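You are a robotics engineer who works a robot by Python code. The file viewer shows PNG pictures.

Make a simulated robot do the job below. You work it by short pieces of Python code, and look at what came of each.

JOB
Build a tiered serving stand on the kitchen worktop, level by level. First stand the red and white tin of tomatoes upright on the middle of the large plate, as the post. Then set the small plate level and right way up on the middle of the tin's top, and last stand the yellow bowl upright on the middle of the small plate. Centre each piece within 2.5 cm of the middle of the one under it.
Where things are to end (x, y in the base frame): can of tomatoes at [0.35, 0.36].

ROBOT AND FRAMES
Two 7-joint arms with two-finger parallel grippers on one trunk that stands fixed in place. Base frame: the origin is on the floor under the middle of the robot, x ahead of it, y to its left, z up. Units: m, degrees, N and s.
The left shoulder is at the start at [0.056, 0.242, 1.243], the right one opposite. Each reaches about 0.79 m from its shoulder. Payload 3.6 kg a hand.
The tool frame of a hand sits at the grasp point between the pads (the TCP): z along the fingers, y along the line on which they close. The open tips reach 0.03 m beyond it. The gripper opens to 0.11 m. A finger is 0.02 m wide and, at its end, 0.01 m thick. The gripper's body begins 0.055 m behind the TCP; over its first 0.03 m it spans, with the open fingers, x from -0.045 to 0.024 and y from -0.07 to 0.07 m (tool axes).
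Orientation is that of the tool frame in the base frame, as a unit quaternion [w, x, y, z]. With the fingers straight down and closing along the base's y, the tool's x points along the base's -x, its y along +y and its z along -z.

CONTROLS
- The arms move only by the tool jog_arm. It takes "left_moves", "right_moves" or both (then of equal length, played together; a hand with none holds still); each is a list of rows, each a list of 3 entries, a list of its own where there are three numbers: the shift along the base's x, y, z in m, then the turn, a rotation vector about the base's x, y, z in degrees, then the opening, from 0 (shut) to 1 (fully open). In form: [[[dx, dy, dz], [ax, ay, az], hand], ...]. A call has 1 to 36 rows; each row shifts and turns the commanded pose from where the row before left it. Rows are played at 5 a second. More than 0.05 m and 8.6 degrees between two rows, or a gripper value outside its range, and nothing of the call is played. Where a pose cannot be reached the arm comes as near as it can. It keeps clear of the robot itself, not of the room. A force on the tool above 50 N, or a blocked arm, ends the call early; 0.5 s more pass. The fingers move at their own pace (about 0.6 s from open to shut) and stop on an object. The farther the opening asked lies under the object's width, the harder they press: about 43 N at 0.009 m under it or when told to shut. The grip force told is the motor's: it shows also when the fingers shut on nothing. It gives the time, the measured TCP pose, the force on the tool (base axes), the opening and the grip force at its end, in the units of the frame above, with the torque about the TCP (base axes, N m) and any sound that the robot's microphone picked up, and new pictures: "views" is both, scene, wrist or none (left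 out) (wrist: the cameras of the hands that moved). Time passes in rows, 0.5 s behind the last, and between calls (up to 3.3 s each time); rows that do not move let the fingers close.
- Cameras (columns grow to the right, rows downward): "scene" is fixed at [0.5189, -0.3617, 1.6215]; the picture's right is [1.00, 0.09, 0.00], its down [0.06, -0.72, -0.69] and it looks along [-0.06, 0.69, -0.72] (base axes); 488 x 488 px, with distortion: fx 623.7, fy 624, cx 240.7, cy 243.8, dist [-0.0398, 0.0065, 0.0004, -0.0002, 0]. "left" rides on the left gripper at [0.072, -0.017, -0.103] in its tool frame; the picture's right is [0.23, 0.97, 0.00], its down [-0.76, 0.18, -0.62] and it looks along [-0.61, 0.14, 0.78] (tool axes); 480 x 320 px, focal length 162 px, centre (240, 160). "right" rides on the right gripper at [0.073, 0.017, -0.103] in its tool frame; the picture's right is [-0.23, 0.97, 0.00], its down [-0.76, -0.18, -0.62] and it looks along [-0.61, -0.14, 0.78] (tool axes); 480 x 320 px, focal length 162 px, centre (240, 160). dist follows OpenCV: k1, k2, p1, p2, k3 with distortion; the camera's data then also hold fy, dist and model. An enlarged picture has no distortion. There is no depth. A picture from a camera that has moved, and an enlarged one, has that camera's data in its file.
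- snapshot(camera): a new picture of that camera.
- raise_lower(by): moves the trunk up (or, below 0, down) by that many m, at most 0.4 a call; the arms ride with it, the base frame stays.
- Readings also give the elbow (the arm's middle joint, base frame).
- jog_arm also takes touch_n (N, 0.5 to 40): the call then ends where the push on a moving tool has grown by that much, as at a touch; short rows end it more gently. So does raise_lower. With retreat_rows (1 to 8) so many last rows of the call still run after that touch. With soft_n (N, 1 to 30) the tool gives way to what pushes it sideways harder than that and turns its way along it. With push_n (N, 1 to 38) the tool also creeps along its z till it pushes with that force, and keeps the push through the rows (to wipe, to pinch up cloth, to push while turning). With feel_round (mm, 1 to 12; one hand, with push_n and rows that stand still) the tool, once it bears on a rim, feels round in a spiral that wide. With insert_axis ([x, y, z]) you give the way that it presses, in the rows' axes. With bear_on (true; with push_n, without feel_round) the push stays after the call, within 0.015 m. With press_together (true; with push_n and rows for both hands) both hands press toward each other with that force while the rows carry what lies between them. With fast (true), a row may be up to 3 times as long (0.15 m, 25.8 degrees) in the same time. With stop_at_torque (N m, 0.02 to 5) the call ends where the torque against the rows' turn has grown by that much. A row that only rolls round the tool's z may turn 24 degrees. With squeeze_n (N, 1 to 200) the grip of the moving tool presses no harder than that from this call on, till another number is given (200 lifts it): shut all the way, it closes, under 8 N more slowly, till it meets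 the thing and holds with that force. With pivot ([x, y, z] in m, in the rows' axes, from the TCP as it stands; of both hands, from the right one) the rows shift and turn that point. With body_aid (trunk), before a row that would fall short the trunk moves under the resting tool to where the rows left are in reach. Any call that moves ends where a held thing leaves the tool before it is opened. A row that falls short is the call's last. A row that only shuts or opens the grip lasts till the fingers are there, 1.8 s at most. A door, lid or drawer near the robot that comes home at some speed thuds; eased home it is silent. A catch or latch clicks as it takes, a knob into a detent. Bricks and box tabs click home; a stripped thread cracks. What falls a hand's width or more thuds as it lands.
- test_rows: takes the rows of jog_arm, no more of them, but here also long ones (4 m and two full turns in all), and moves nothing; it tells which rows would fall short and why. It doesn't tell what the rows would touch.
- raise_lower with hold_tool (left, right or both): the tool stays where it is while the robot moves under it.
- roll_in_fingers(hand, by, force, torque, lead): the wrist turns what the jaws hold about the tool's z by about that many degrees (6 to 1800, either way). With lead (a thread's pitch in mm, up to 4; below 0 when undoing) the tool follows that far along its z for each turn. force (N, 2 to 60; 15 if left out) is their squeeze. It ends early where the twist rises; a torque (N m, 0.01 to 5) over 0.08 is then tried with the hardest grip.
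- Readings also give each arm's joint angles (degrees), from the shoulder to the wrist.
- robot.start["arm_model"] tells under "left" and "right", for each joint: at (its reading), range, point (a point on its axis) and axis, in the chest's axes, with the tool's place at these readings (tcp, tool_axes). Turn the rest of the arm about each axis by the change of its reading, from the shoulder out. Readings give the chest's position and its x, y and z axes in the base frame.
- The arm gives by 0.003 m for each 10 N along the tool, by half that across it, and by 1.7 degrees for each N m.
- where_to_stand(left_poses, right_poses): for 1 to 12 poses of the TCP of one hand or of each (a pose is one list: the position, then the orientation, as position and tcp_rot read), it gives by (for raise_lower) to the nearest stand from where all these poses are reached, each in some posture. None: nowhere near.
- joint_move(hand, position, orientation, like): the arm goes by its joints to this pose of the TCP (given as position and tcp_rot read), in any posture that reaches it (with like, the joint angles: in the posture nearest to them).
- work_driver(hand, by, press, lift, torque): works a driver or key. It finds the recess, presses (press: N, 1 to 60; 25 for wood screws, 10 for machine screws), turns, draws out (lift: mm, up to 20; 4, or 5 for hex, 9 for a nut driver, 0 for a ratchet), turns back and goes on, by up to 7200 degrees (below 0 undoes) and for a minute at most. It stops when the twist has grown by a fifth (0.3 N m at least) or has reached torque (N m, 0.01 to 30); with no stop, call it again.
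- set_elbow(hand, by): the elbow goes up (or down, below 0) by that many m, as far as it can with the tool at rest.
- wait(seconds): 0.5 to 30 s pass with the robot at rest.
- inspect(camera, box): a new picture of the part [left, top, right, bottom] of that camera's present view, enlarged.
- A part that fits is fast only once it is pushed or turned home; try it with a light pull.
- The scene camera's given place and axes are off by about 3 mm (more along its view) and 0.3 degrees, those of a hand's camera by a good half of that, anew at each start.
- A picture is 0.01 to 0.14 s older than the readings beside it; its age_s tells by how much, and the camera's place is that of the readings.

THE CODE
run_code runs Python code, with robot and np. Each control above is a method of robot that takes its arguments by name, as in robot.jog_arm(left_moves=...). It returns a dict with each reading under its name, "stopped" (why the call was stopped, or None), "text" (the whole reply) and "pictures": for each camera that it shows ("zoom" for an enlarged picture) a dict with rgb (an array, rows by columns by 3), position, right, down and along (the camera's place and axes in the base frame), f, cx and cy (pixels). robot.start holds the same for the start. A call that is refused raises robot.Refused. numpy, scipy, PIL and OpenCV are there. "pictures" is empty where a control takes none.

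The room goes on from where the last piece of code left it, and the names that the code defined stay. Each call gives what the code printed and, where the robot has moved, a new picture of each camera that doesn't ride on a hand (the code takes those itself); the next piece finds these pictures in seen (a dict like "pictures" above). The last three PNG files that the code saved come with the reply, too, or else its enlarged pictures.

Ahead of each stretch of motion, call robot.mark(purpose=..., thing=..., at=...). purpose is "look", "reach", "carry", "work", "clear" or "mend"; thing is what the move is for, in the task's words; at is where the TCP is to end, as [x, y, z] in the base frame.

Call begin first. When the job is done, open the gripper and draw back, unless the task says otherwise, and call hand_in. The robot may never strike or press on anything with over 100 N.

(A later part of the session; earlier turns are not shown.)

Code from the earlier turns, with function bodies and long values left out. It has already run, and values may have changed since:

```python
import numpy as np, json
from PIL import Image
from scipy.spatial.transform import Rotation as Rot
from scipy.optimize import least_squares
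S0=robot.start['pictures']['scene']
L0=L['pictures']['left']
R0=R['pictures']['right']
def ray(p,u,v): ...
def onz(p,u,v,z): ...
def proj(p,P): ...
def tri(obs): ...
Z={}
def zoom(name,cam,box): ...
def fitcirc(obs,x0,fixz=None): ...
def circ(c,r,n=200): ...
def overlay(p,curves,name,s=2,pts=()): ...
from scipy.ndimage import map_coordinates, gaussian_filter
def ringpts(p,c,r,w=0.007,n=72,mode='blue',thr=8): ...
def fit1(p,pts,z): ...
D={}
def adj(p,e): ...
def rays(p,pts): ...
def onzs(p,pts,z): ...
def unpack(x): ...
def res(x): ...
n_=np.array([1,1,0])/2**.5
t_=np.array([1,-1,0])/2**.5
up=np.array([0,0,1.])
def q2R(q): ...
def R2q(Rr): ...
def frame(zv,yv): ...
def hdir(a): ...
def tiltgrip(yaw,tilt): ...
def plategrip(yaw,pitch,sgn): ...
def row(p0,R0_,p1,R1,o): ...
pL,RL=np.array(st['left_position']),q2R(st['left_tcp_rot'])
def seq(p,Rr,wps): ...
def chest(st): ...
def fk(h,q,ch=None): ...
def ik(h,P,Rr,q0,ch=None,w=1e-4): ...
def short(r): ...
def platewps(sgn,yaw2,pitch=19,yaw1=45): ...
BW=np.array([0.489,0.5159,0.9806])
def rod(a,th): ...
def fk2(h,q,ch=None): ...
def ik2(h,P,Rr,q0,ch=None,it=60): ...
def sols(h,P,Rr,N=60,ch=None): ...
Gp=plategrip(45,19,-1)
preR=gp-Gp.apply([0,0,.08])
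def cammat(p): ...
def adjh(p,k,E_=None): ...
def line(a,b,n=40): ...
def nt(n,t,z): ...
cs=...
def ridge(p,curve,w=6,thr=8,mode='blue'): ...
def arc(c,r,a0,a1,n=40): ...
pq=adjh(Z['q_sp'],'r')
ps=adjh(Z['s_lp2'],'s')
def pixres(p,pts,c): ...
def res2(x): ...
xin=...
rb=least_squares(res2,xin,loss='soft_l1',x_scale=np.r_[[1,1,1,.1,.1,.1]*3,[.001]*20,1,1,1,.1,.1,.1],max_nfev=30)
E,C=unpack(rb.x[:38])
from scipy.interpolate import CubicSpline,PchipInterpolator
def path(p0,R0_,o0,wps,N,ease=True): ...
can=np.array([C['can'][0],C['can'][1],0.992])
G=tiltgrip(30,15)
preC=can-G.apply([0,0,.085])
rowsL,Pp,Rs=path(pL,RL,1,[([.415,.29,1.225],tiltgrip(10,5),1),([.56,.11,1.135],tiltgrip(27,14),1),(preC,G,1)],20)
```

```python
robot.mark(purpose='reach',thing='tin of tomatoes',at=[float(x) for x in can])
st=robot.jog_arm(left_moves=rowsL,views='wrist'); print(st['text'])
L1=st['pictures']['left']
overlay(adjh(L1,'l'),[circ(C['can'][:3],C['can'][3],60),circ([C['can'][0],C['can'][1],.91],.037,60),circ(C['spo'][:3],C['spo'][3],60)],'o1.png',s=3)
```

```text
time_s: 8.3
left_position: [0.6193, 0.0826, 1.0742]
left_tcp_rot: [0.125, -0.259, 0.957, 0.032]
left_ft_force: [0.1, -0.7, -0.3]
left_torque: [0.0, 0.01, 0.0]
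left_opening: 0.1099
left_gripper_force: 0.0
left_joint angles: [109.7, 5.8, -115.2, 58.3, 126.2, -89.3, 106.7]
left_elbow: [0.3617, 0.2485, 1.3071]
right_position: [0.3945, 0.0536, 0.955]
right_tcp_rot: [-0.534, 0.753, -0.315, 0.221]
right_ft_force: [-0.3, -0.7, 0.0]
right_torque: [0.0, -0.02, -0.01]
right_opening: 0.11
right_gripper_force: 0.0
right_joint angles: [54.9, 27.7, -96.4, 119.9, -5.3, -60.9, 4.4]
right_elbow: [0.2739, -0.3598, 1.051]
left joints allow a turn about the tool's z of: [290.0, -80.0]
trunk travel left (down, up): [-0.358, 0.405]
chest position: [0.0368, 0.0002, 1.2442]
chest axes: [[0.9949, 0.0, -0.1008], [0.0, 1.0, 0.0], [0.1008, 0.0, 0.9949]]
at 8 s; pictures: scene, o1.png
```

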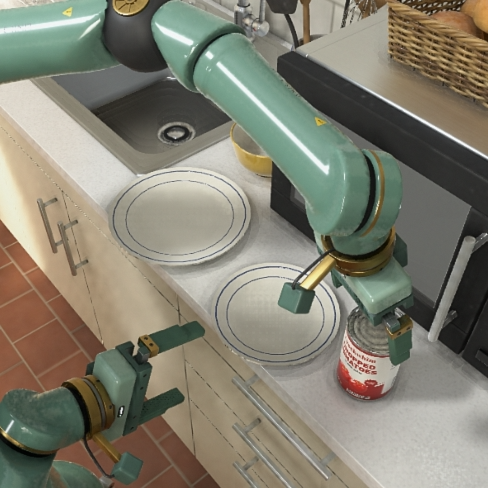

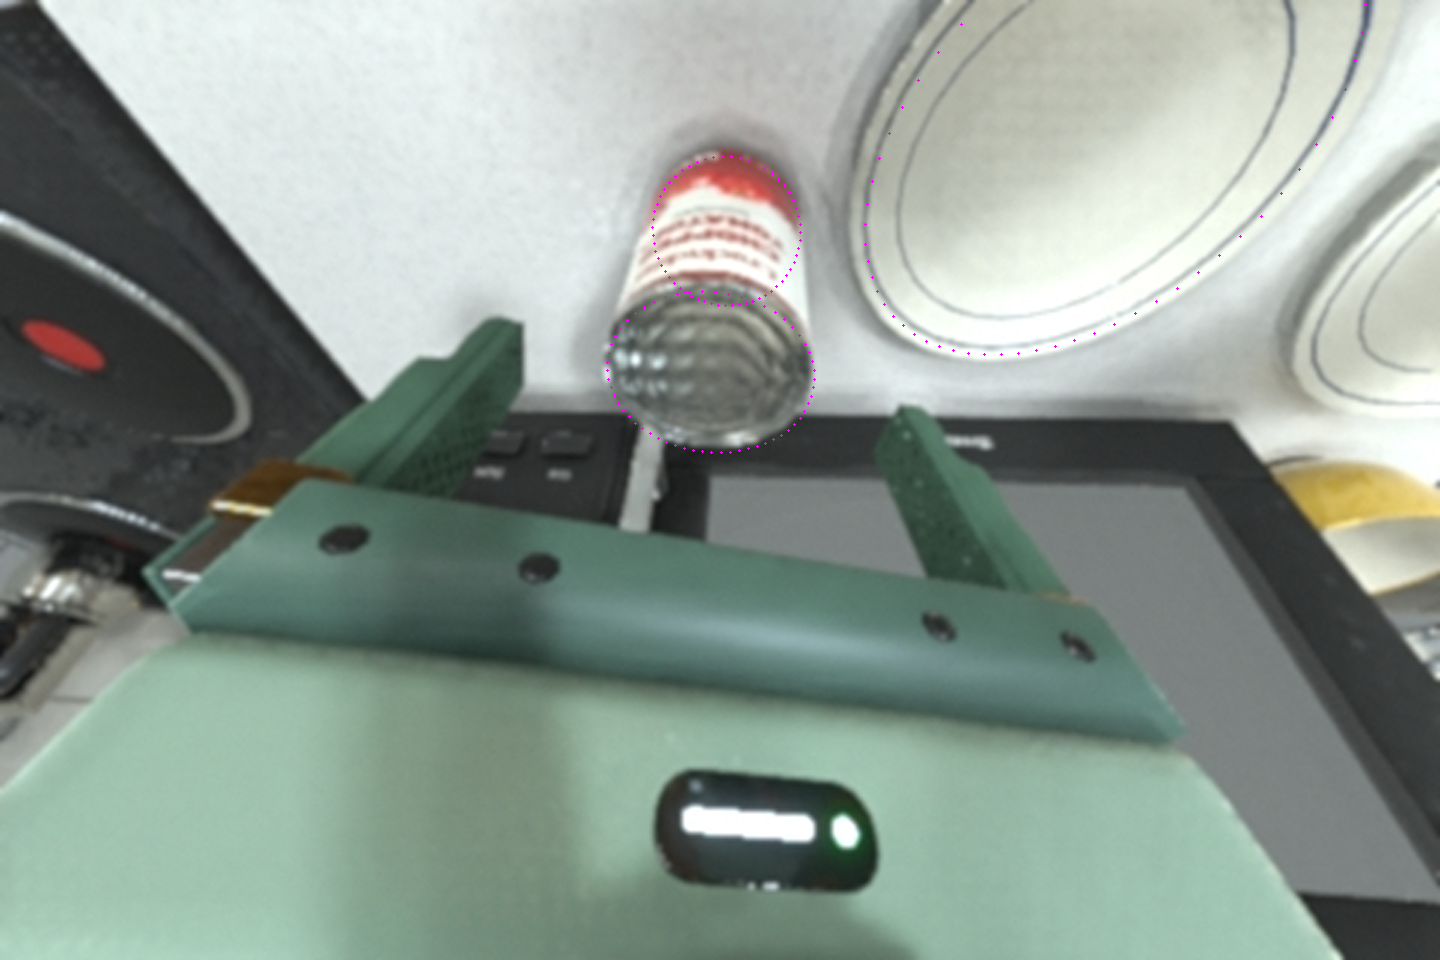

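```python
sn=robot.snapshot(camera='left'); print([k for k in sn.keys()], sn['pictures']['left']['position'], L1['position'])
def pose(st,h): return np.array(st[h+'_position']),q2R(st[h+'_tcp_rot'])
can=np.array([0.640,0.093,0.992])
rows,_,_=path(preC,G,1,[(can,G,1)],7)
rows+=[[[0,0,0],[0,0,0],0.0]]
st=robot.jog_arm(left_moves=rows,views='wrist',squeeze_n=35); print(st['text'])
overlay(adjh(st['pictures']['left'],'l'),[circ(C['can'][:3],C['can'][3],60),circ([C['can'][0],C['can'][1],.91],.037,60)],'o1.png',s=2)
```

```text
['stopped', 'text', 'taken', 'pictures'] [0.5434 0.0191 1.1551] [0.5434 0.0191 1.1551]
max step 0.0216 0.0
time_s: 11.3
left_position: [0.6383, 0.094, 0.9911]
left_tcp_rot: [0.123, -0.258, 0.958, 0.031]
left_ft_force: [1.1, -0.7, 1.3]
left_torque: [-0.09, -0.12, -0.03]
left_opening: 0.0749
left_gripper_force: 35.1
left_joint angles: [98.8, 3.4, -115.4, 48.5, 118.4, -82.3, 100.0]
left_elbow: [0.365, 0.2327, 1.2458]
right_position: [0.3945, 0.0536, 0.955]
right_tcp_rot: [-0.534, 0.753, -0.315, 0.221]
right_ft_force: [0.3, 0.0, 0.3]
right_torque: [0.01, -0.01, -0.01]
right_opening: 0.11
right_gripper_force: 0.1
right_joint angles: [54.9, 27.7, -96.4, 119.9, -5.3, -60.9, 4.4]
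right_elbow: [0.2739, -0.3598, 1.051]
left joints allow a turn about the tool's z of: [270.0, -80.0]
trunk travel left (down, up): [-0.358, 0.405]
chest position: [0.0369, 0.0002, 1.2442]
chest axes: [[0.9949, -0.0001, -0.1008], [0.0001, 1.0, 0.0], [0.1008, 0.0, 0.9949]]
at 11 s; pictures: scene, o1.png
```

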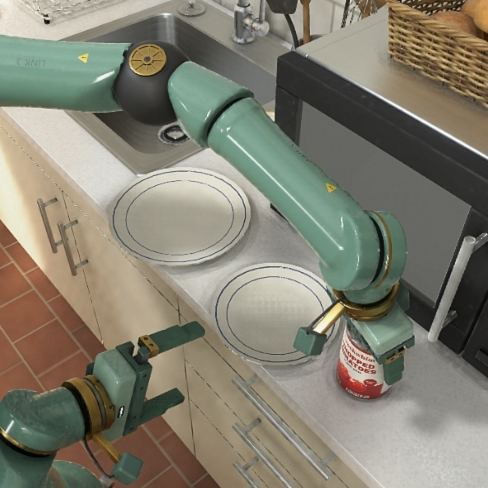

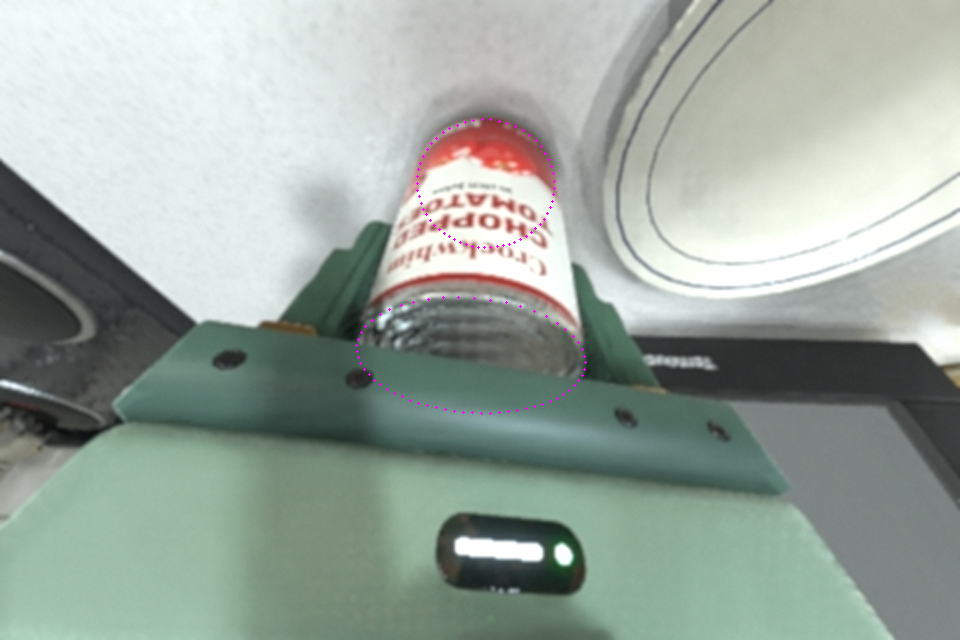

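```python
G2=tiltgrip(45,15); over=np.array([0.3535,0.3625,1.012])
rows,Pp,Rs=path(can,G,0,[(can+[-.006,.003,.04],G,0),([.56,.16,1.055],tiltgrip(34,15),0),([.42,.297,1.055],tiltgrip(42,15),0),(over+[.004,-.004,.022],G2,0),(over,G2,0)],26)
tr=robot.test_rows(left_moves=rows)['text']; print(tr)
if tr.startswith('every'):
    robot.mark(purpose='carry',thing='tin of tomatoes',at=[0.3535,0.3625,0.998])
    st=robot.jog_arm(left_moves=rows+[[[0,0,0],[0,0,0],0.0]]*2,views='wrist'); print(st['text'])
    overlay(adjh(st['pictures']['left'],'l'),[circ(C['lpo'][:3],C['lpo'][3],90),circ([.3538,.363,.931],.037,60)],'o1.png',s=2)
    p=zoom('s_x','scene',[100,105,290,280]); overlay(adjh(p,'s'),[circ(C['lpo'][:3],C['lpo'][3],90),circ([.3538,.363,.931],.037,60)],'o2.png',s=2)
```

```text
max step 0.0242 1.05
every row is in reach
time_s: 17.8
left_position: [0.3511, 0.3634, 1.0117]
left_tcp_rot: [0.121, -0.378, 0.917, 0.049]
left_ft_force: [-0.6, 0.0, -5.0]
left_mean force: [0.15, -0.05, -4.43]
left_torque: [0.01, 0.0, 0.01]
left_opening: 0.0749
left_gripper_force: 35.4
left_joint angles: [121.1, 79.7, -127.9, 136.4, 98.3, -97.1, 132.9]
left_elbow: [0.1348, 0.5452, 1.2568]
right_position: [0.3945, 0.0539, 0.9549]
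right_tcp_rot: [-0.534, 0.753, -0.315, 0.221]
right_ft_force: [-1.3, -0.3, 0.0]
right_mean force: [0.1, -0.35, -0.09]
right_torque: [-0.01, 0.03, -0.05]
right_opening: 0.11
right_gripper_force: 0.1
right_joint angles: [55.0, 27.7, -96.3, 120.1, -5.0, -61.1, 4.3]
right_elbow: [0.273, -0.365, 1.0492]
left joints allow a turn about the tool's z of: [300.0, -40.0]
trunk travel left (down, up): [-0.358, 0.405]
chest position: [0.037, 0.0008, 1.2433]
chest axes: [[0.9948, 0.0, -0.1018], [0.0, 1.0, -0.0003], [0.1018, 0.0003, 0.9948]]
s_x (488, 488, 3) {'position': array([ 0.5189, -0.3617,  1.6215]), 'right': array([0.9961, 0.0878, 0.    ]), 'down': array([ 0.0637, -0.7222, -0.6887]), 'along': array([-0.0605,  0.6861, -0.725 ]), 'f': 1595.9, 'cx': 361.4, 'cy': 375.7, 'age_s': 0.076}
at 18 s; pictures: scene, o1.png, s_x.png, o2.png
```

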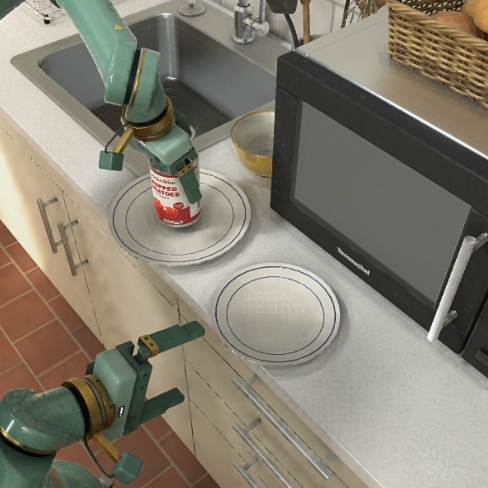

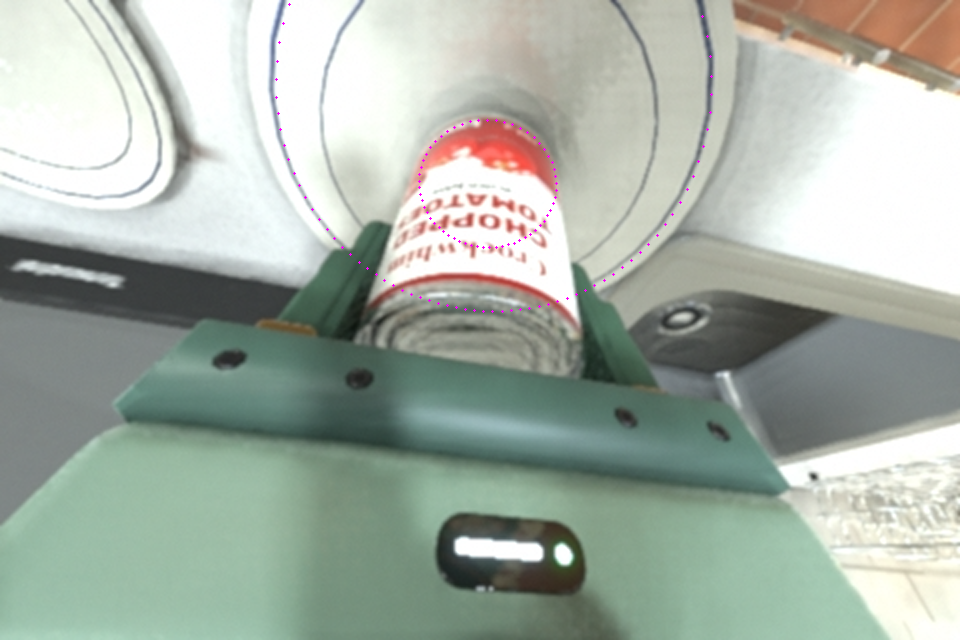

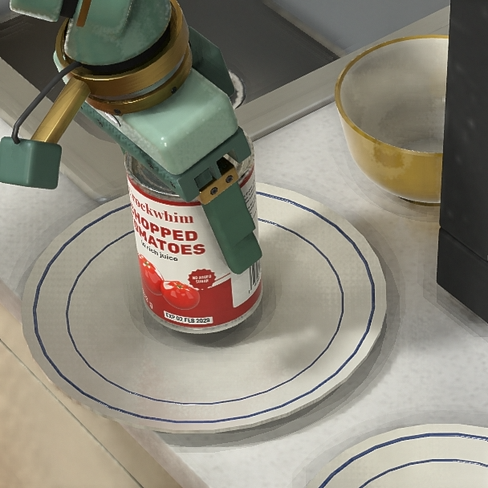

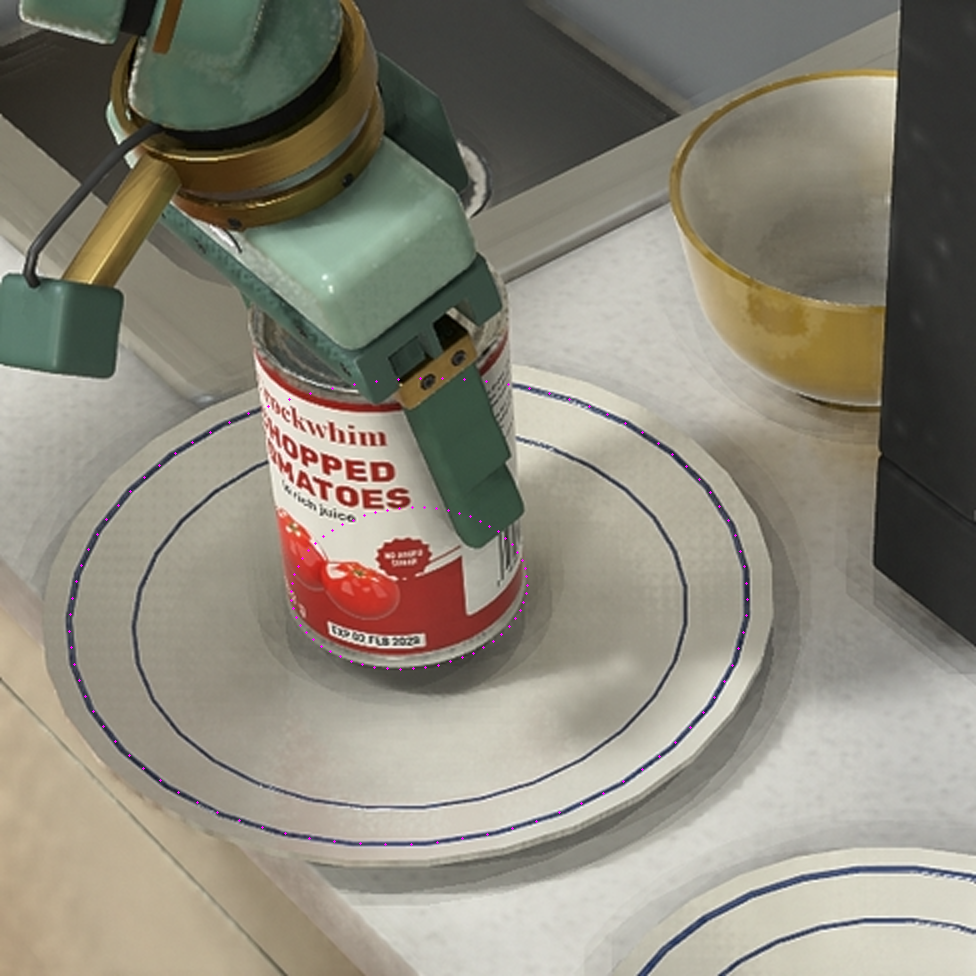

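```python
rows=[[[0.0003,-0.0003,-0.004],[0,0,0],0.0]]*2+[[[0,0,-0.0018],[0,0,0],0.0]]*9
st=robot.jog_arm(left_moves=rows,touch_n=3.5); print(st['stopped']); print(st['text'])
```

```text
stopped in row 9 (left hand): the force on the tool changed by as much as was asked; the commanded pose now lies on the row's line, as far along as the tool got
time_s: 20.0
left_position: [0.3516, 0.3628, 0.997]
left_tcp_rot: [0.121, -0.378, 0.917, 0.049]
left_ft_force: [-0.6, -0.4, -4.4]
left_torque: [-0.03, 0.0, 0.01]
left_opening: 0.0749
left_gripper_force: 35.5
left_joint angles: [114.0, 79.5, -123.9, 135.7, 94.7, -95.5, 133.0]
left_elbow: [0.1387, 0.5446, 1.2551]
right_position: [0.3945, 0.0539, 0.9549]
right_tcp_rot: [-0.534, 0.753, -0.315, 0.221]
right_ft_force: [0.3, 0.6, 0.0]
right_torque: [0.03, -0.01, 0.01]
right_opening: 0.11
right_gripper_force: 0.0
right_joint angles: [54.7, 27.7, -96.1, 120.0, -5.2, -60.9, 4.1]
right_elbow: [0.2761, -0.3599, 1.0469]
left joints allow a turn about the tool's z of: [300.0, -30.0]
trunk travel left (down, up): [-0.358, 0.405]
chest position: [0.0375, 0.0004, 1.2443]
chest axes: [[0.9949, 0.0, -0.1012], [0.0, 1.0, -0.0003], [0.1012, 0.0003, 0.9949]]
stopped in row 9 (left hand): the force on the tool changed by as much as was asked; the commanded pose now lies on the row's line, as far along as the tool got
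at 20 s; pictures: scene
```

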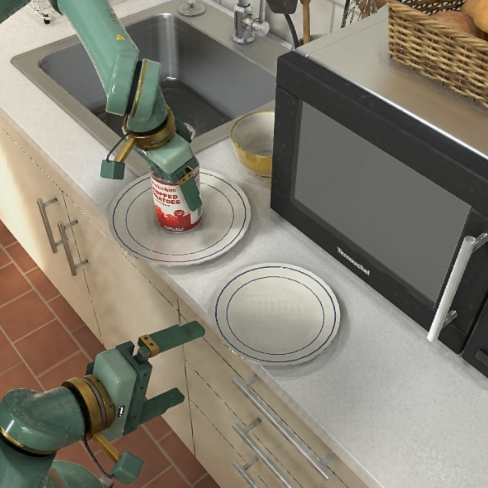

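```python
def NT(P): return np.array([P@n_,P@t_,P[2]])
X,e=tri([(adjh(L0,'l'),380,202),(adjh(Z['q_bowl'],'r'),35,243)]); print('spatula',NT(X),e)
X,e=tri([(adjh(L0,'l'),425,128),(adjh(S0,'s'),243,25)]); print('tap base',NT(X),e)
print('blue',NT(onz(adjh(L0,'l'),290,145,.91)))
BW=np.array(C['bowl'][:3]); GB=tiltgrip(45,0)
b=BW-t_*0.064; preB=b+[0,0,0.07]
p0=np.array([0.354,0.362,0.996])
wps=[(p0-G2.apply([0,0,.04]),G2,1),(p0+[-.008,.002,.085],tiltgrip(45,13),1),([.385,.46,1.10],tiltgrip(45,6),.7),(preB,GB,.4)]
rowsB,Pp,Rs=path(p0,G2,1,wps,18)
for p in Pp: print(p,NT(p))
rowsB=[[[0,0,-0.001],[0,0,0],0.0],[[0,0,0],[0,0,0],1.0]]+rowsB
print(robot.test_rows(left_moves=rowsB)['text'])
```

```text
spatula [ 0.8311 -0.1408  1.177 ] [np.float64(0.0026894139907526963), np.float64(0.002689413990752388)]
tap base [ 0.9369 -0.3625  0.9695] [np.float64(0.003936781942073112), np.float64(0.003936781942073338)]
blue [ 0.8394 -0.0408  0.91  ]
max step 0.0269 1.62
[0.354 0.362 0.996] [ 0.5063 -0.0057  0.996 ]
[0.353  0.3607 0.9997] [ 0.5046 -0.0054  0.9997]
[0.3506 0.358  1.0088] [ 0.5011 -0.0052  1.0088]
[0.3477 0.3553 1.0233] [ 0.4971 -0.0054  1.0233]
[0.3465 0.3551 1.0442] [ 0.4961 -0.0061  1.0442]
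[0.3461 0.3594 1.0696] [ 0.4988 -0.0094  1.0696]
[0.3462 0.3662 1.083 ] [ 0.5038 -0.0141  1.083 ]
[0.3506 0.3808 1.0894] [ 0.5172 -0.0213  1.0894]
[0.3591 0.4023 1.0945] [ 0.5384 -0.0305  1.0945]
[0.3697 0.4268 1.098 ] [ 0.5632 -0.0404  1.098 ]
[0.3804 0.4503 1.0998] [ 0.5874 -0.0494  1.0998]
[0.3899 0.47   1.0995] [ 0.608  -0.0566  1.0995]
[0.3994 0.4886 1.0961] [ 0.6279 -0.0631  1.0961]
[0.4093 0.5068 1.0895] [ 0.6477 -0.0689  1.0895]
[0.4196 0.5245 1.0802] [ 0.6676 -0.0742  1.0802]
[0.4295 0.5406 1.0694] [ 0.6859 -0.0785  1.0694]
[0.4369 0.552  1.0604] [ 0.6993 -0.0814  1.0604]
[0.4417 0.5591 1.0542] [ 0.7076 -0.083   1.0542]
[0.4436 0.562  1.0515] [ 0.7111 -0.0837  1.0515]
every row is in reach
at 20 s; pictures: scene
```

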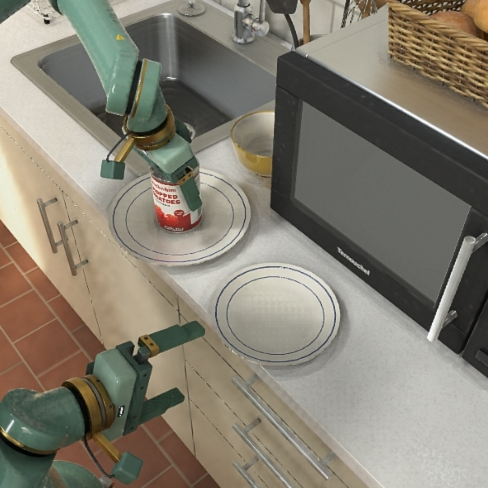

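```python
_=zoom('s_spat','scene',[225,0,335,110]);_=zoom('q_spat','right',[150,150,230,205])
Image.fromarray(L0['rgb'][110:250,270:440]).resize((850,700),Image.BICUBIC).save('l_spat.png')
```

```text
s_spat (488, 488, 3) {'position': array([ 0.5189, -0.3617,  1.6215]), 'right': array([0.9961, 0.0878, 0.    ]), 'down': array([ 0.0637, -0.7222, -0.6887]), 'along': array([-0.0605,  0.6861, -0.725 ]), 'f': 2730.6, 'cx': 70.6, 'cy': 1074.5, 'age_s': 0.106}
q_spat (320, 480, 3) {'position': array([ 0.3715, -0.0704,  0.9724]), 'right': array([-0.3891, -0.0635, -0.9189]), 'down': array([-0.9123,  0.165 ,  0.3749]), 'along': array([ 0.1278,  0.9842, -0.1222]), 'f': 943.2, 'cx': 530.9, 'cy': 58.2, 'age_s': 0.052}
at 20 s; pictures: s_spat.png, q_spat.png, l_spat.png
```

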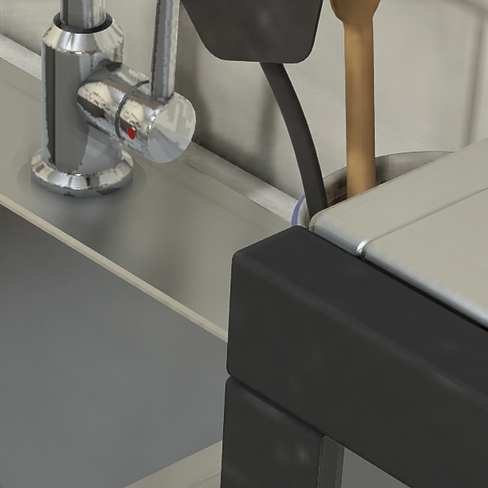

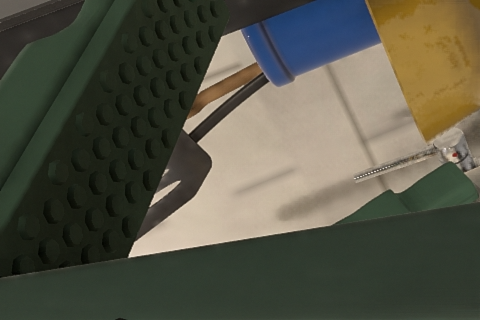

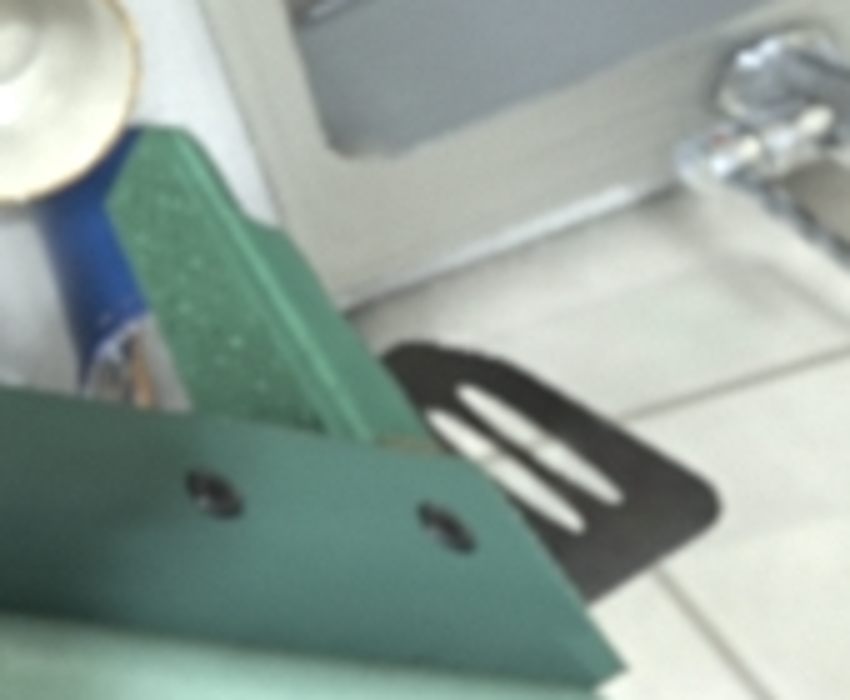

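```python
a=adjh(Z['s_spat'],'s');q=adjh(Z['q_spat'],'r');l=adjh(L0,'l')
for nm,ob in [('neck',[(a,272,62),(q,192,138)]),('corner',[(a,216,57),(q,211,162),(l,270+400/5,110+345/5)]),('slot',[(q,179,182),(l,270+462/5,110+388/5)]),('crock rim',[(a,293,220),(q,280,86)])]:
    X,e=tri(ob); print(nm,NT(X),np.round(e,4))
for z in (1.18,1.2,1.22,1.24): print(NT(onz(l,270+718/5,110+505/5,z)),NT(onz(l,270+590/5,110+600/5,z)))
```

```text
neck [ 0.8084 -0.0969  1.1382] [0.0017 0.0017]
corner [ 0.8009 -0.1177  1.1347] [0.0006 0.0022 0.0024]
slot [ 0.7997 -0.1243  1.1619] [0.0012 0.0012]
crock rim [ 0.8253 -0.0951  1.0672] [0.0005 0.0005]
[ 0.8909 -0.1876  1.18  ] [ 0.9431 -0.1451  1.18  ]
[ 0.8465 -0.1723  1.2   ] [ 0.8927 -0.1347  1.2   ]
[ 0.8022 -0.1569  1.22  ] [ 0.8422 -0.1243  1.22  ]
[ 0.7578 -0.1416  1.24  ] [ 0.7918 -0.1138  1.24  ]
at 20 s; pictures: none, as the robot has not moved
```

```python
def bowlgrip(yaw,tilt=17,fl=6):
    h=hdir(yaw+90); f=np.radians(fl); wd=-up*np.cos(f)-h*np.sin(f); y=h*np.cos(f)-up*np.sin(f)
    return frame(wd*np.cos(np.radians(tilt))+hdir(yaw)*np.sin(np.radians(tilt)),y)
def bowltcp(c,yaw):
    Gb=bowlgrip(yaw); mid=np.array(c)+hdir(yaw+90)*0.0648-up*0.012
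    return mid-Gb.apply([0,0,0.017])
GB=bowlgrip(35); b=bowltcp(BW,35); preB=b-GB.apply([0,0,.07]); print(b,preB,NT(b),NT(preB))
wps=[(p0-G2.apply([0,0,.04]),G2,1),(p0+[-.008,.002,.082],G2,1),([.378,.465,1.095],bowlgrip(40,16,3),.7),(preB,GB,.4)]
rowsB,Pp,Rs=path(p0,G2,1,wps,18)
rowsB=[[[0,0,-0.001],[0,0,0],0.0],[[0,0,0],[0,0,0],1.0]]+rowsB
tr=robot.test_rows(left_moves=rowsB)['text'];print(tr)
T=np.array([.3538,.363,BW[2]+0.123])
for y2 in (35,15,0):
    b2=bowltcp(T,y2);Gb2=bowlgrip(y2)
    more=seq(preB,GB,[(b,GB,.4),(b+[0,0,.15],GB,0),(b2+[0,0,.027],Gb2,0),(b2,Gb2,0),(b2-Gb2.apply([0,0,.05]),Gb2,.4),(b2+[0,.1,.12],Gb2,.4)])
    print(y2,robot.test_rows(left_moves=rowsB+more)['text'])
if tr.startswith('every'):
    robot.mark(purpose='clear',thing='tin of tomatoes',at=[float(x) for x in preB])
    st=robot.jog_arm(left_moves=rowsB,views='wrist'); print(st['text'])
    L2=st['pictures']['left']
    overlay(adjh(L2,'l'),[circ(BW,C['bowl'][3],60)],'o1.png',s=2)
```

```text
[0.4467 0.5683 0.9857] [0.4259 0.5623 1.0523] [ 0.7177 -0.086   0.9857] [ 0.6988 -0.0965  1.0523]
max step 0.0256 1.52
every row is in reach
35 every row is in reach
15 every row is in reach
0 every row is in reach
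time_s: 24.5
left_position: [0.424, 0.5625, 1.0512]
left_tcp_rot: [0.155, -0.306, 0.939, -0.006]
left_ft_force: [-0.2, 0.3, -1.3]
left_torque: [0.0, 0.0, 0.02]
left_opening: 0.0445
left_gripper_force: 0.2
left_joint angles: [119.0, 91.4, -114.4, 98.8, 107.0, -86.2, 69.9]
left_elbow: [0.0764, 0.5546, 1.2386]
right_position: [0.3943, 0.0538, 0.9551]
right_tcp_rot: [-0.534, 0.753, -0.315, 0.221]
right_ft_force: [0.6, 0.1, -0.9]
right_torque: [0.0, 0.02, 0.01]
right_opening: 0.11
right_gripper_force: 0.0
right_joint angles: [54.7, 27.7, -96.1, 120.0, -5.2, -60.9, 4.1]
right_elbow: [0.2761, -0.3599, 1.0469]
left joints allow a turn about the tool's z of: [240.0, -100.0]
trunk travel left (down, up): [-0.358, 0.405]
chest position: [0.0372, 0.0004, 1.2443]
chest axes: [[0.9949, 0.0, -0.1009], [0.0, 1.0, -0.0002], [0.1009, 0.0002, 0.9949]]
at 25 s; pictures: scene, o1.png
```

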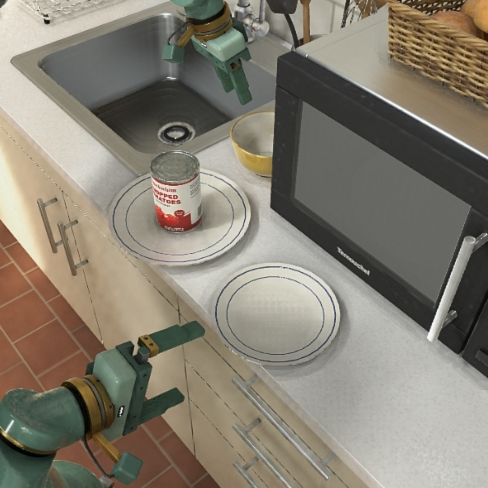

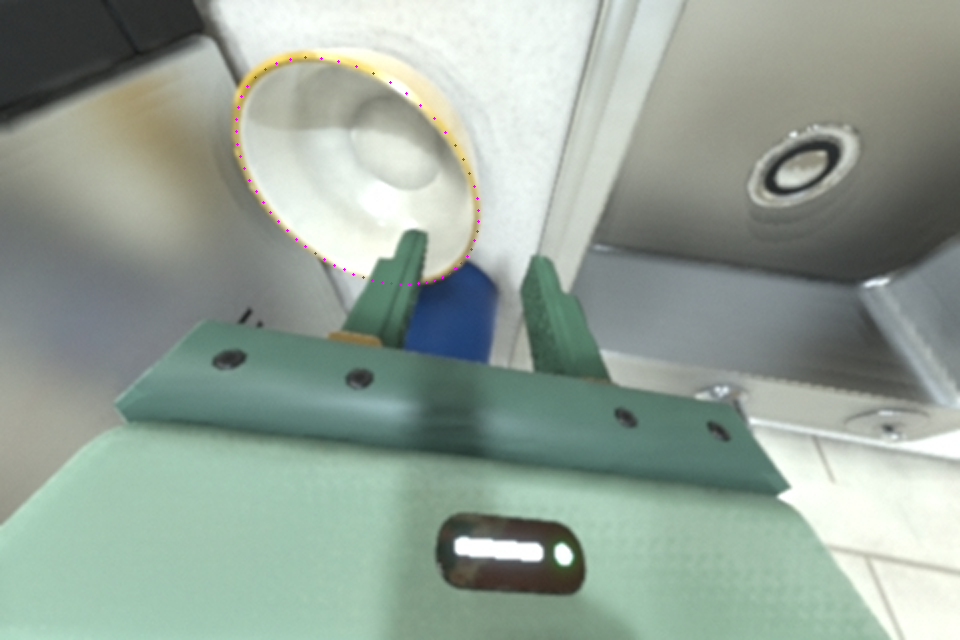

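```python
SP=np.array(C['spo'][:3])
p=adjh(zoom('q_rim','right',[205,95,265,150]),'r')
ps=adjh(zoom('s_rim','scene',[200,290,290,380]),'s')
cs=[circ([SP[0],SP[1],.9297],.0903,120),circ([SP[0],SP[1],.9262],.0903,120),line(nt(.425,.1,.911),nt(.425,.4,.911),100)]
overlay(p,cs,'o1.png',s=3);overlay(ps,cs,'o2.png',s=2)
pt=adjh(zoom('s_tin','scene',[130,135,230,245]),'s')
overlay(pt,[circ([.3538,.363,1.0245],.0378,60),circ([.3538,.363,.916],.0375,60)],'o3.png',s=2)
```

```text
q_rim (320, 480, 3) {'position': array([ 0.3713, -0.0705,  0.9725]), 'right': array([-0.3888, -0.0634, -0.9191]), 'down': array([-0.9124,  0.165 ,  0.3747]), 'along': array([ 0.1278,  0.9843, -0.1221]), 'f': 943.2, 'cx': 269.1, 'cy': 378.2, 'age_s': 0.038}
s_rim (488, 488, 3) {'position': array([ 0.5189, -0.3617,  1.6215]), 'right': array([0.9961, 0.0878, 0.    ]), 'down': array([ 0.0637, -0.7222, -0.6887]), 'along': array([-0.0605,  0.6861, -0.725 ]), 'f': 3374.9, 'cx': 220.4, 'cy': -250.1, 'age_s': 0.091}
s_tin (488, 488, 3) {'position': array([ 0.5189, -0.3617,  1.6215]), 'right': array([0.9961, 0.0878, 0.    ]), 'down': array([ 0.0637, -0.7222, -0.6887]), 'along': array([-0.0605,  0.6861, -0.725 ]), 'f': 2761.3, 'cx': 513.2, 'cy': 482.8, 'age_s': 0.091}
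at 25 s; pictures: o2.png, s_tin.png, o3.png
```

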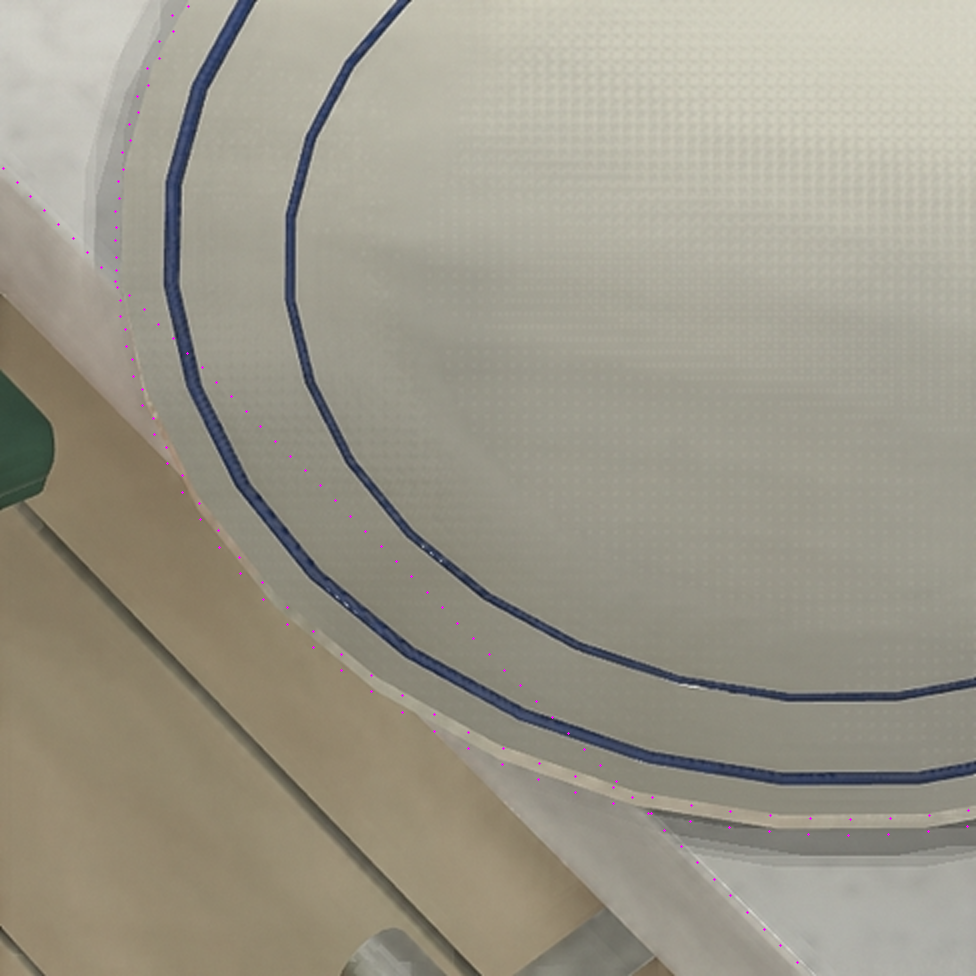

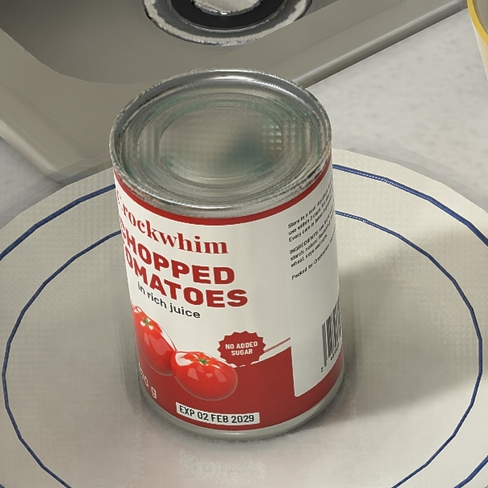

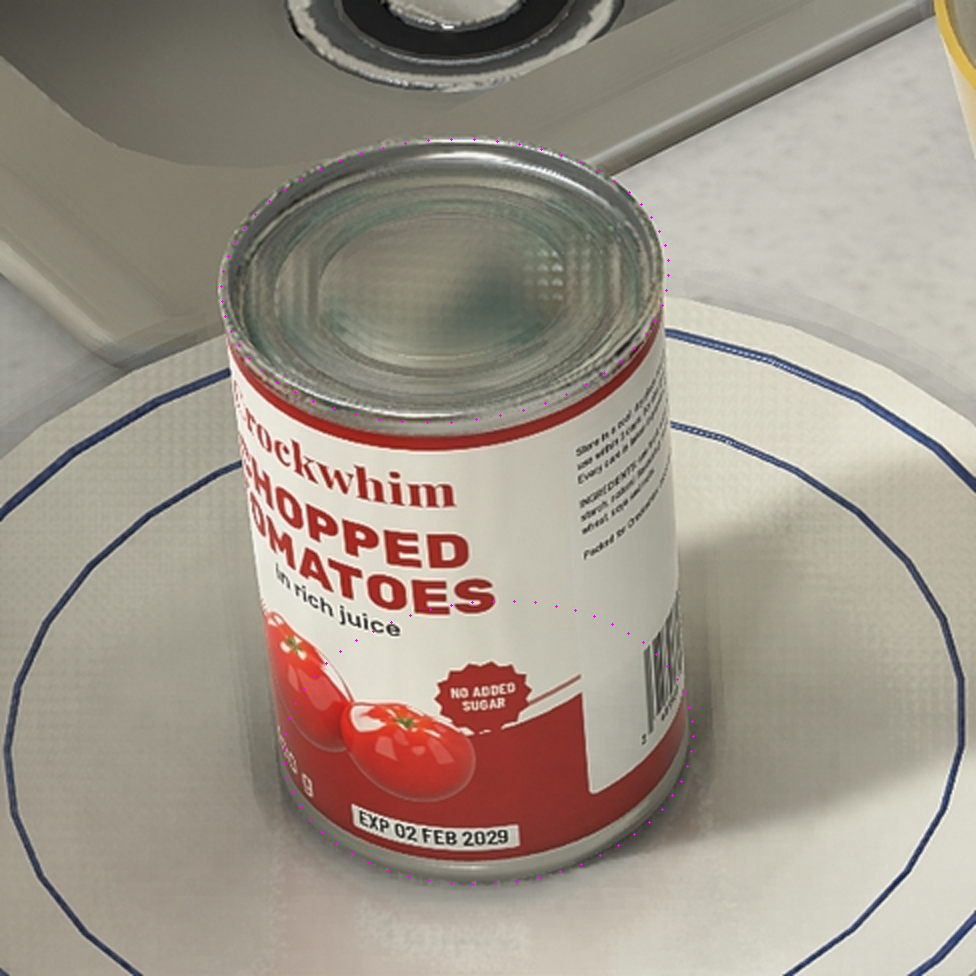

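View /workdir/runs/start0/o1.png

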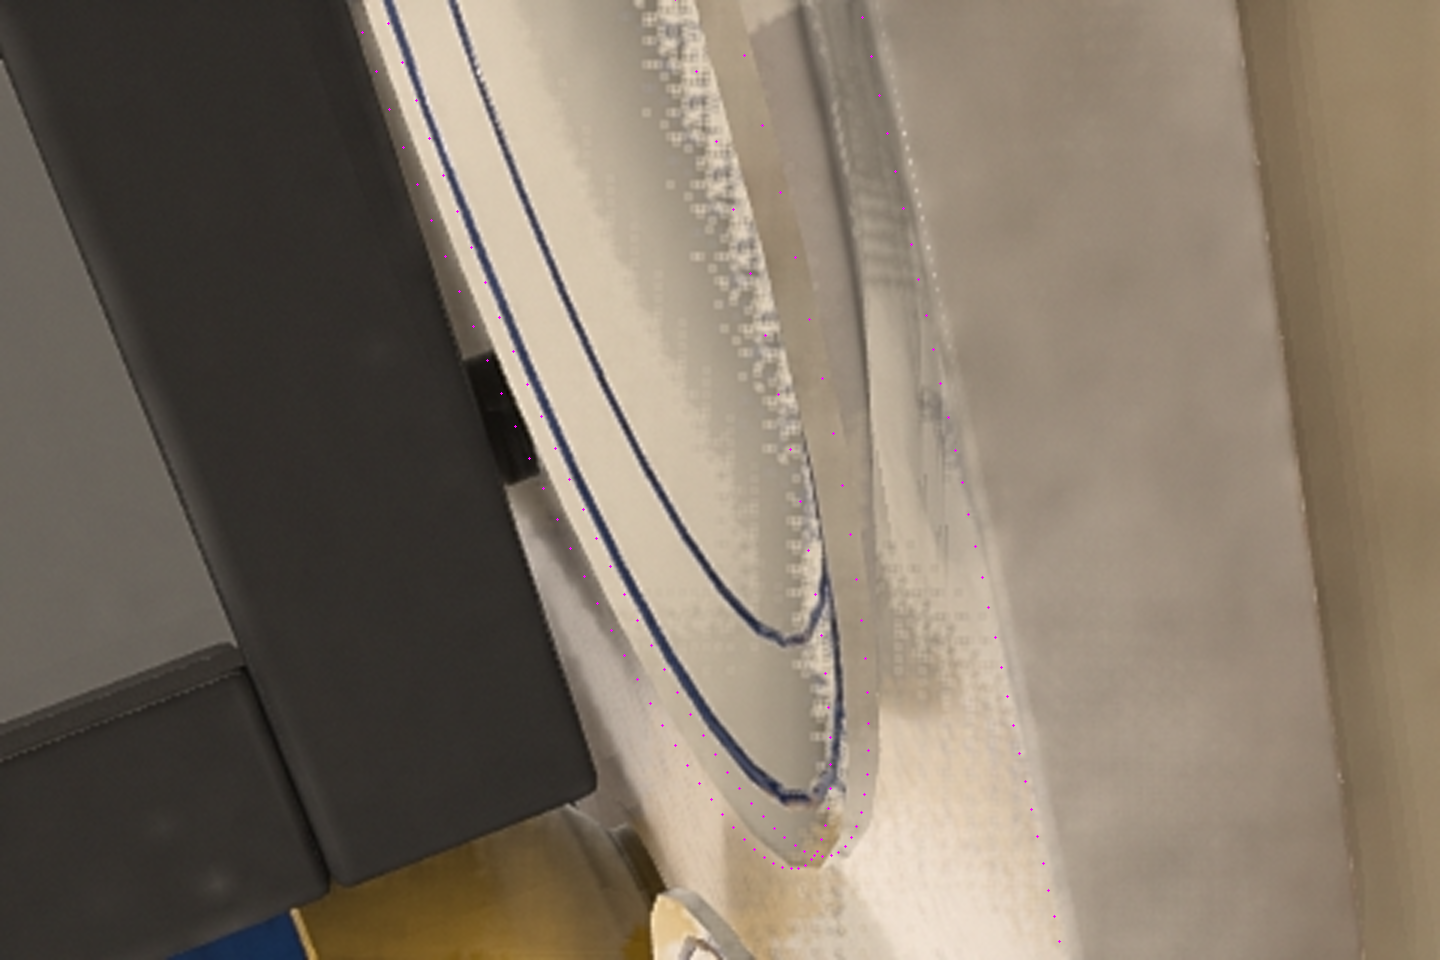

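```python
tip=nt(0.4243,SP@t_,0.9203); gR=tip-Gp.apply([0,0,.03]); print(gR)
pr,Rr=pose(st,'right')
rows,Pp,Rs=path(preR,Gp,1,[(gR-Gp.apply([0,0,.035]),Gp,.33),(gR,Gp,.27)],10)
def platepose(c,yaw,dp=0):
    Rz=Rot.from_euler('z',yaw-45,degrees=True)*Rot.from_rotvec(t_*np.radians(dp)); c0=np.array([SP[0],SP[1],.91])
    return np.array(c)+Rz.apply(gR-c0),Rz*Gp
for y2 in (75,80,90):
    a1=platepose([SP[0]-.01,SP[1]+.01,1.0],50);a2=platepose([.44,.27,1.06],65);a3=platepose([.3533,.363,1.05],y2);a4=platepose([.3533,.363,1.0245],y2)
    more=seq(gR,Gp,[(*a1,0),(*a2,0),(*a3,0),(*a4,0),(a4[0]-a4[1].apply([0,0,.05]),a4[1],.3),(a4[0]+[.04,-.16,.04],a4[1],.3)])
    print(y2,robot.test_rows(right_moves=rows+more)['text'])
robot.mark(purpose='reach',thing='small plate',at=[float(x) for x in gR])
st=robot.jog_arm(right_moves=rows,touch_n=6); print(st['stopped']);print(st['text'])
p=adjh(zoom('q_g','right',[170,60,310,190]),'r')
cs=[circ([SP[0],SP[1],.929],.090,120),circ([SP[0],SP[1],.9255],.090,120),line(nt(.4245,.1,.91),nt(.4245,.4,.91),100)]
overlay(p,cs,'o1.png',s=3)
```

```text
[0.4497 0.1102 0.9301]
max step 0.013 0.0
75 every row is in reach
80 every row is in reach
90 every row is in reach
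None
time_s: 28.6
left_position: [0.424, 0.5624, 1.0514]
left_tcp_rot: [0.156, -0.306, 0.939, -0.005]
left_ft_force: [0.1, 0.5, -0.4]
left_torque: [0.0, 0.03, 0.0]
left_opening: 0.0445
left_gripper_force: 0.1
left_joint angles: [119.0, 91.5, -114.3, 98.9, 106.9, -86.2, 70.0]
left_elbow: [0.0764, 0.5546, 1.2386]
right_position: [0.4503, 0.111, 0.9305]
right_tcp_rot: [-0.534, 0.753, -0.315, 0.22]
right_ft_force: [0.9, -0.1, -0.8]
right_torque: [-0.02, 0.03, -0.02]
right_opening: 0.0298
right_gripper_force: 0.0
right_joint angles: [56.5, 15.9, -94.5, 100.4, -6.1, -51.3, 3.6]
right_elbow: [0.2933, -0.2993, 1.0444]
right joints allow a turn about the tool's z of: [160.0, -240.0]
trunk travel left (down, up): [-0.358, 0.405]
chest position: [0.0373, 0.0004, 1.2443]
chest axes: [[0.9949, 0.0, -0.101], [0.0, 1.0, -0.0002], [0.101, 0.0002, 0.9949]]
q_g (320, 480, 3) {'position': array([ 0.4278, -0.0121,  0.9465]), 'right': array([-0.3913, -0.0609, -0.9183]), 'down': array([-0.9113,  0.1644,  0.3774]), 'along': array([ 0.1281,  0.9846, -0.1198]), 'f': 399.0, 'cx': 240.0, 'cy': 246.2, 'age_s': 0.043}
at 29 s; pictures: scene, q_g.png, o1.png
```

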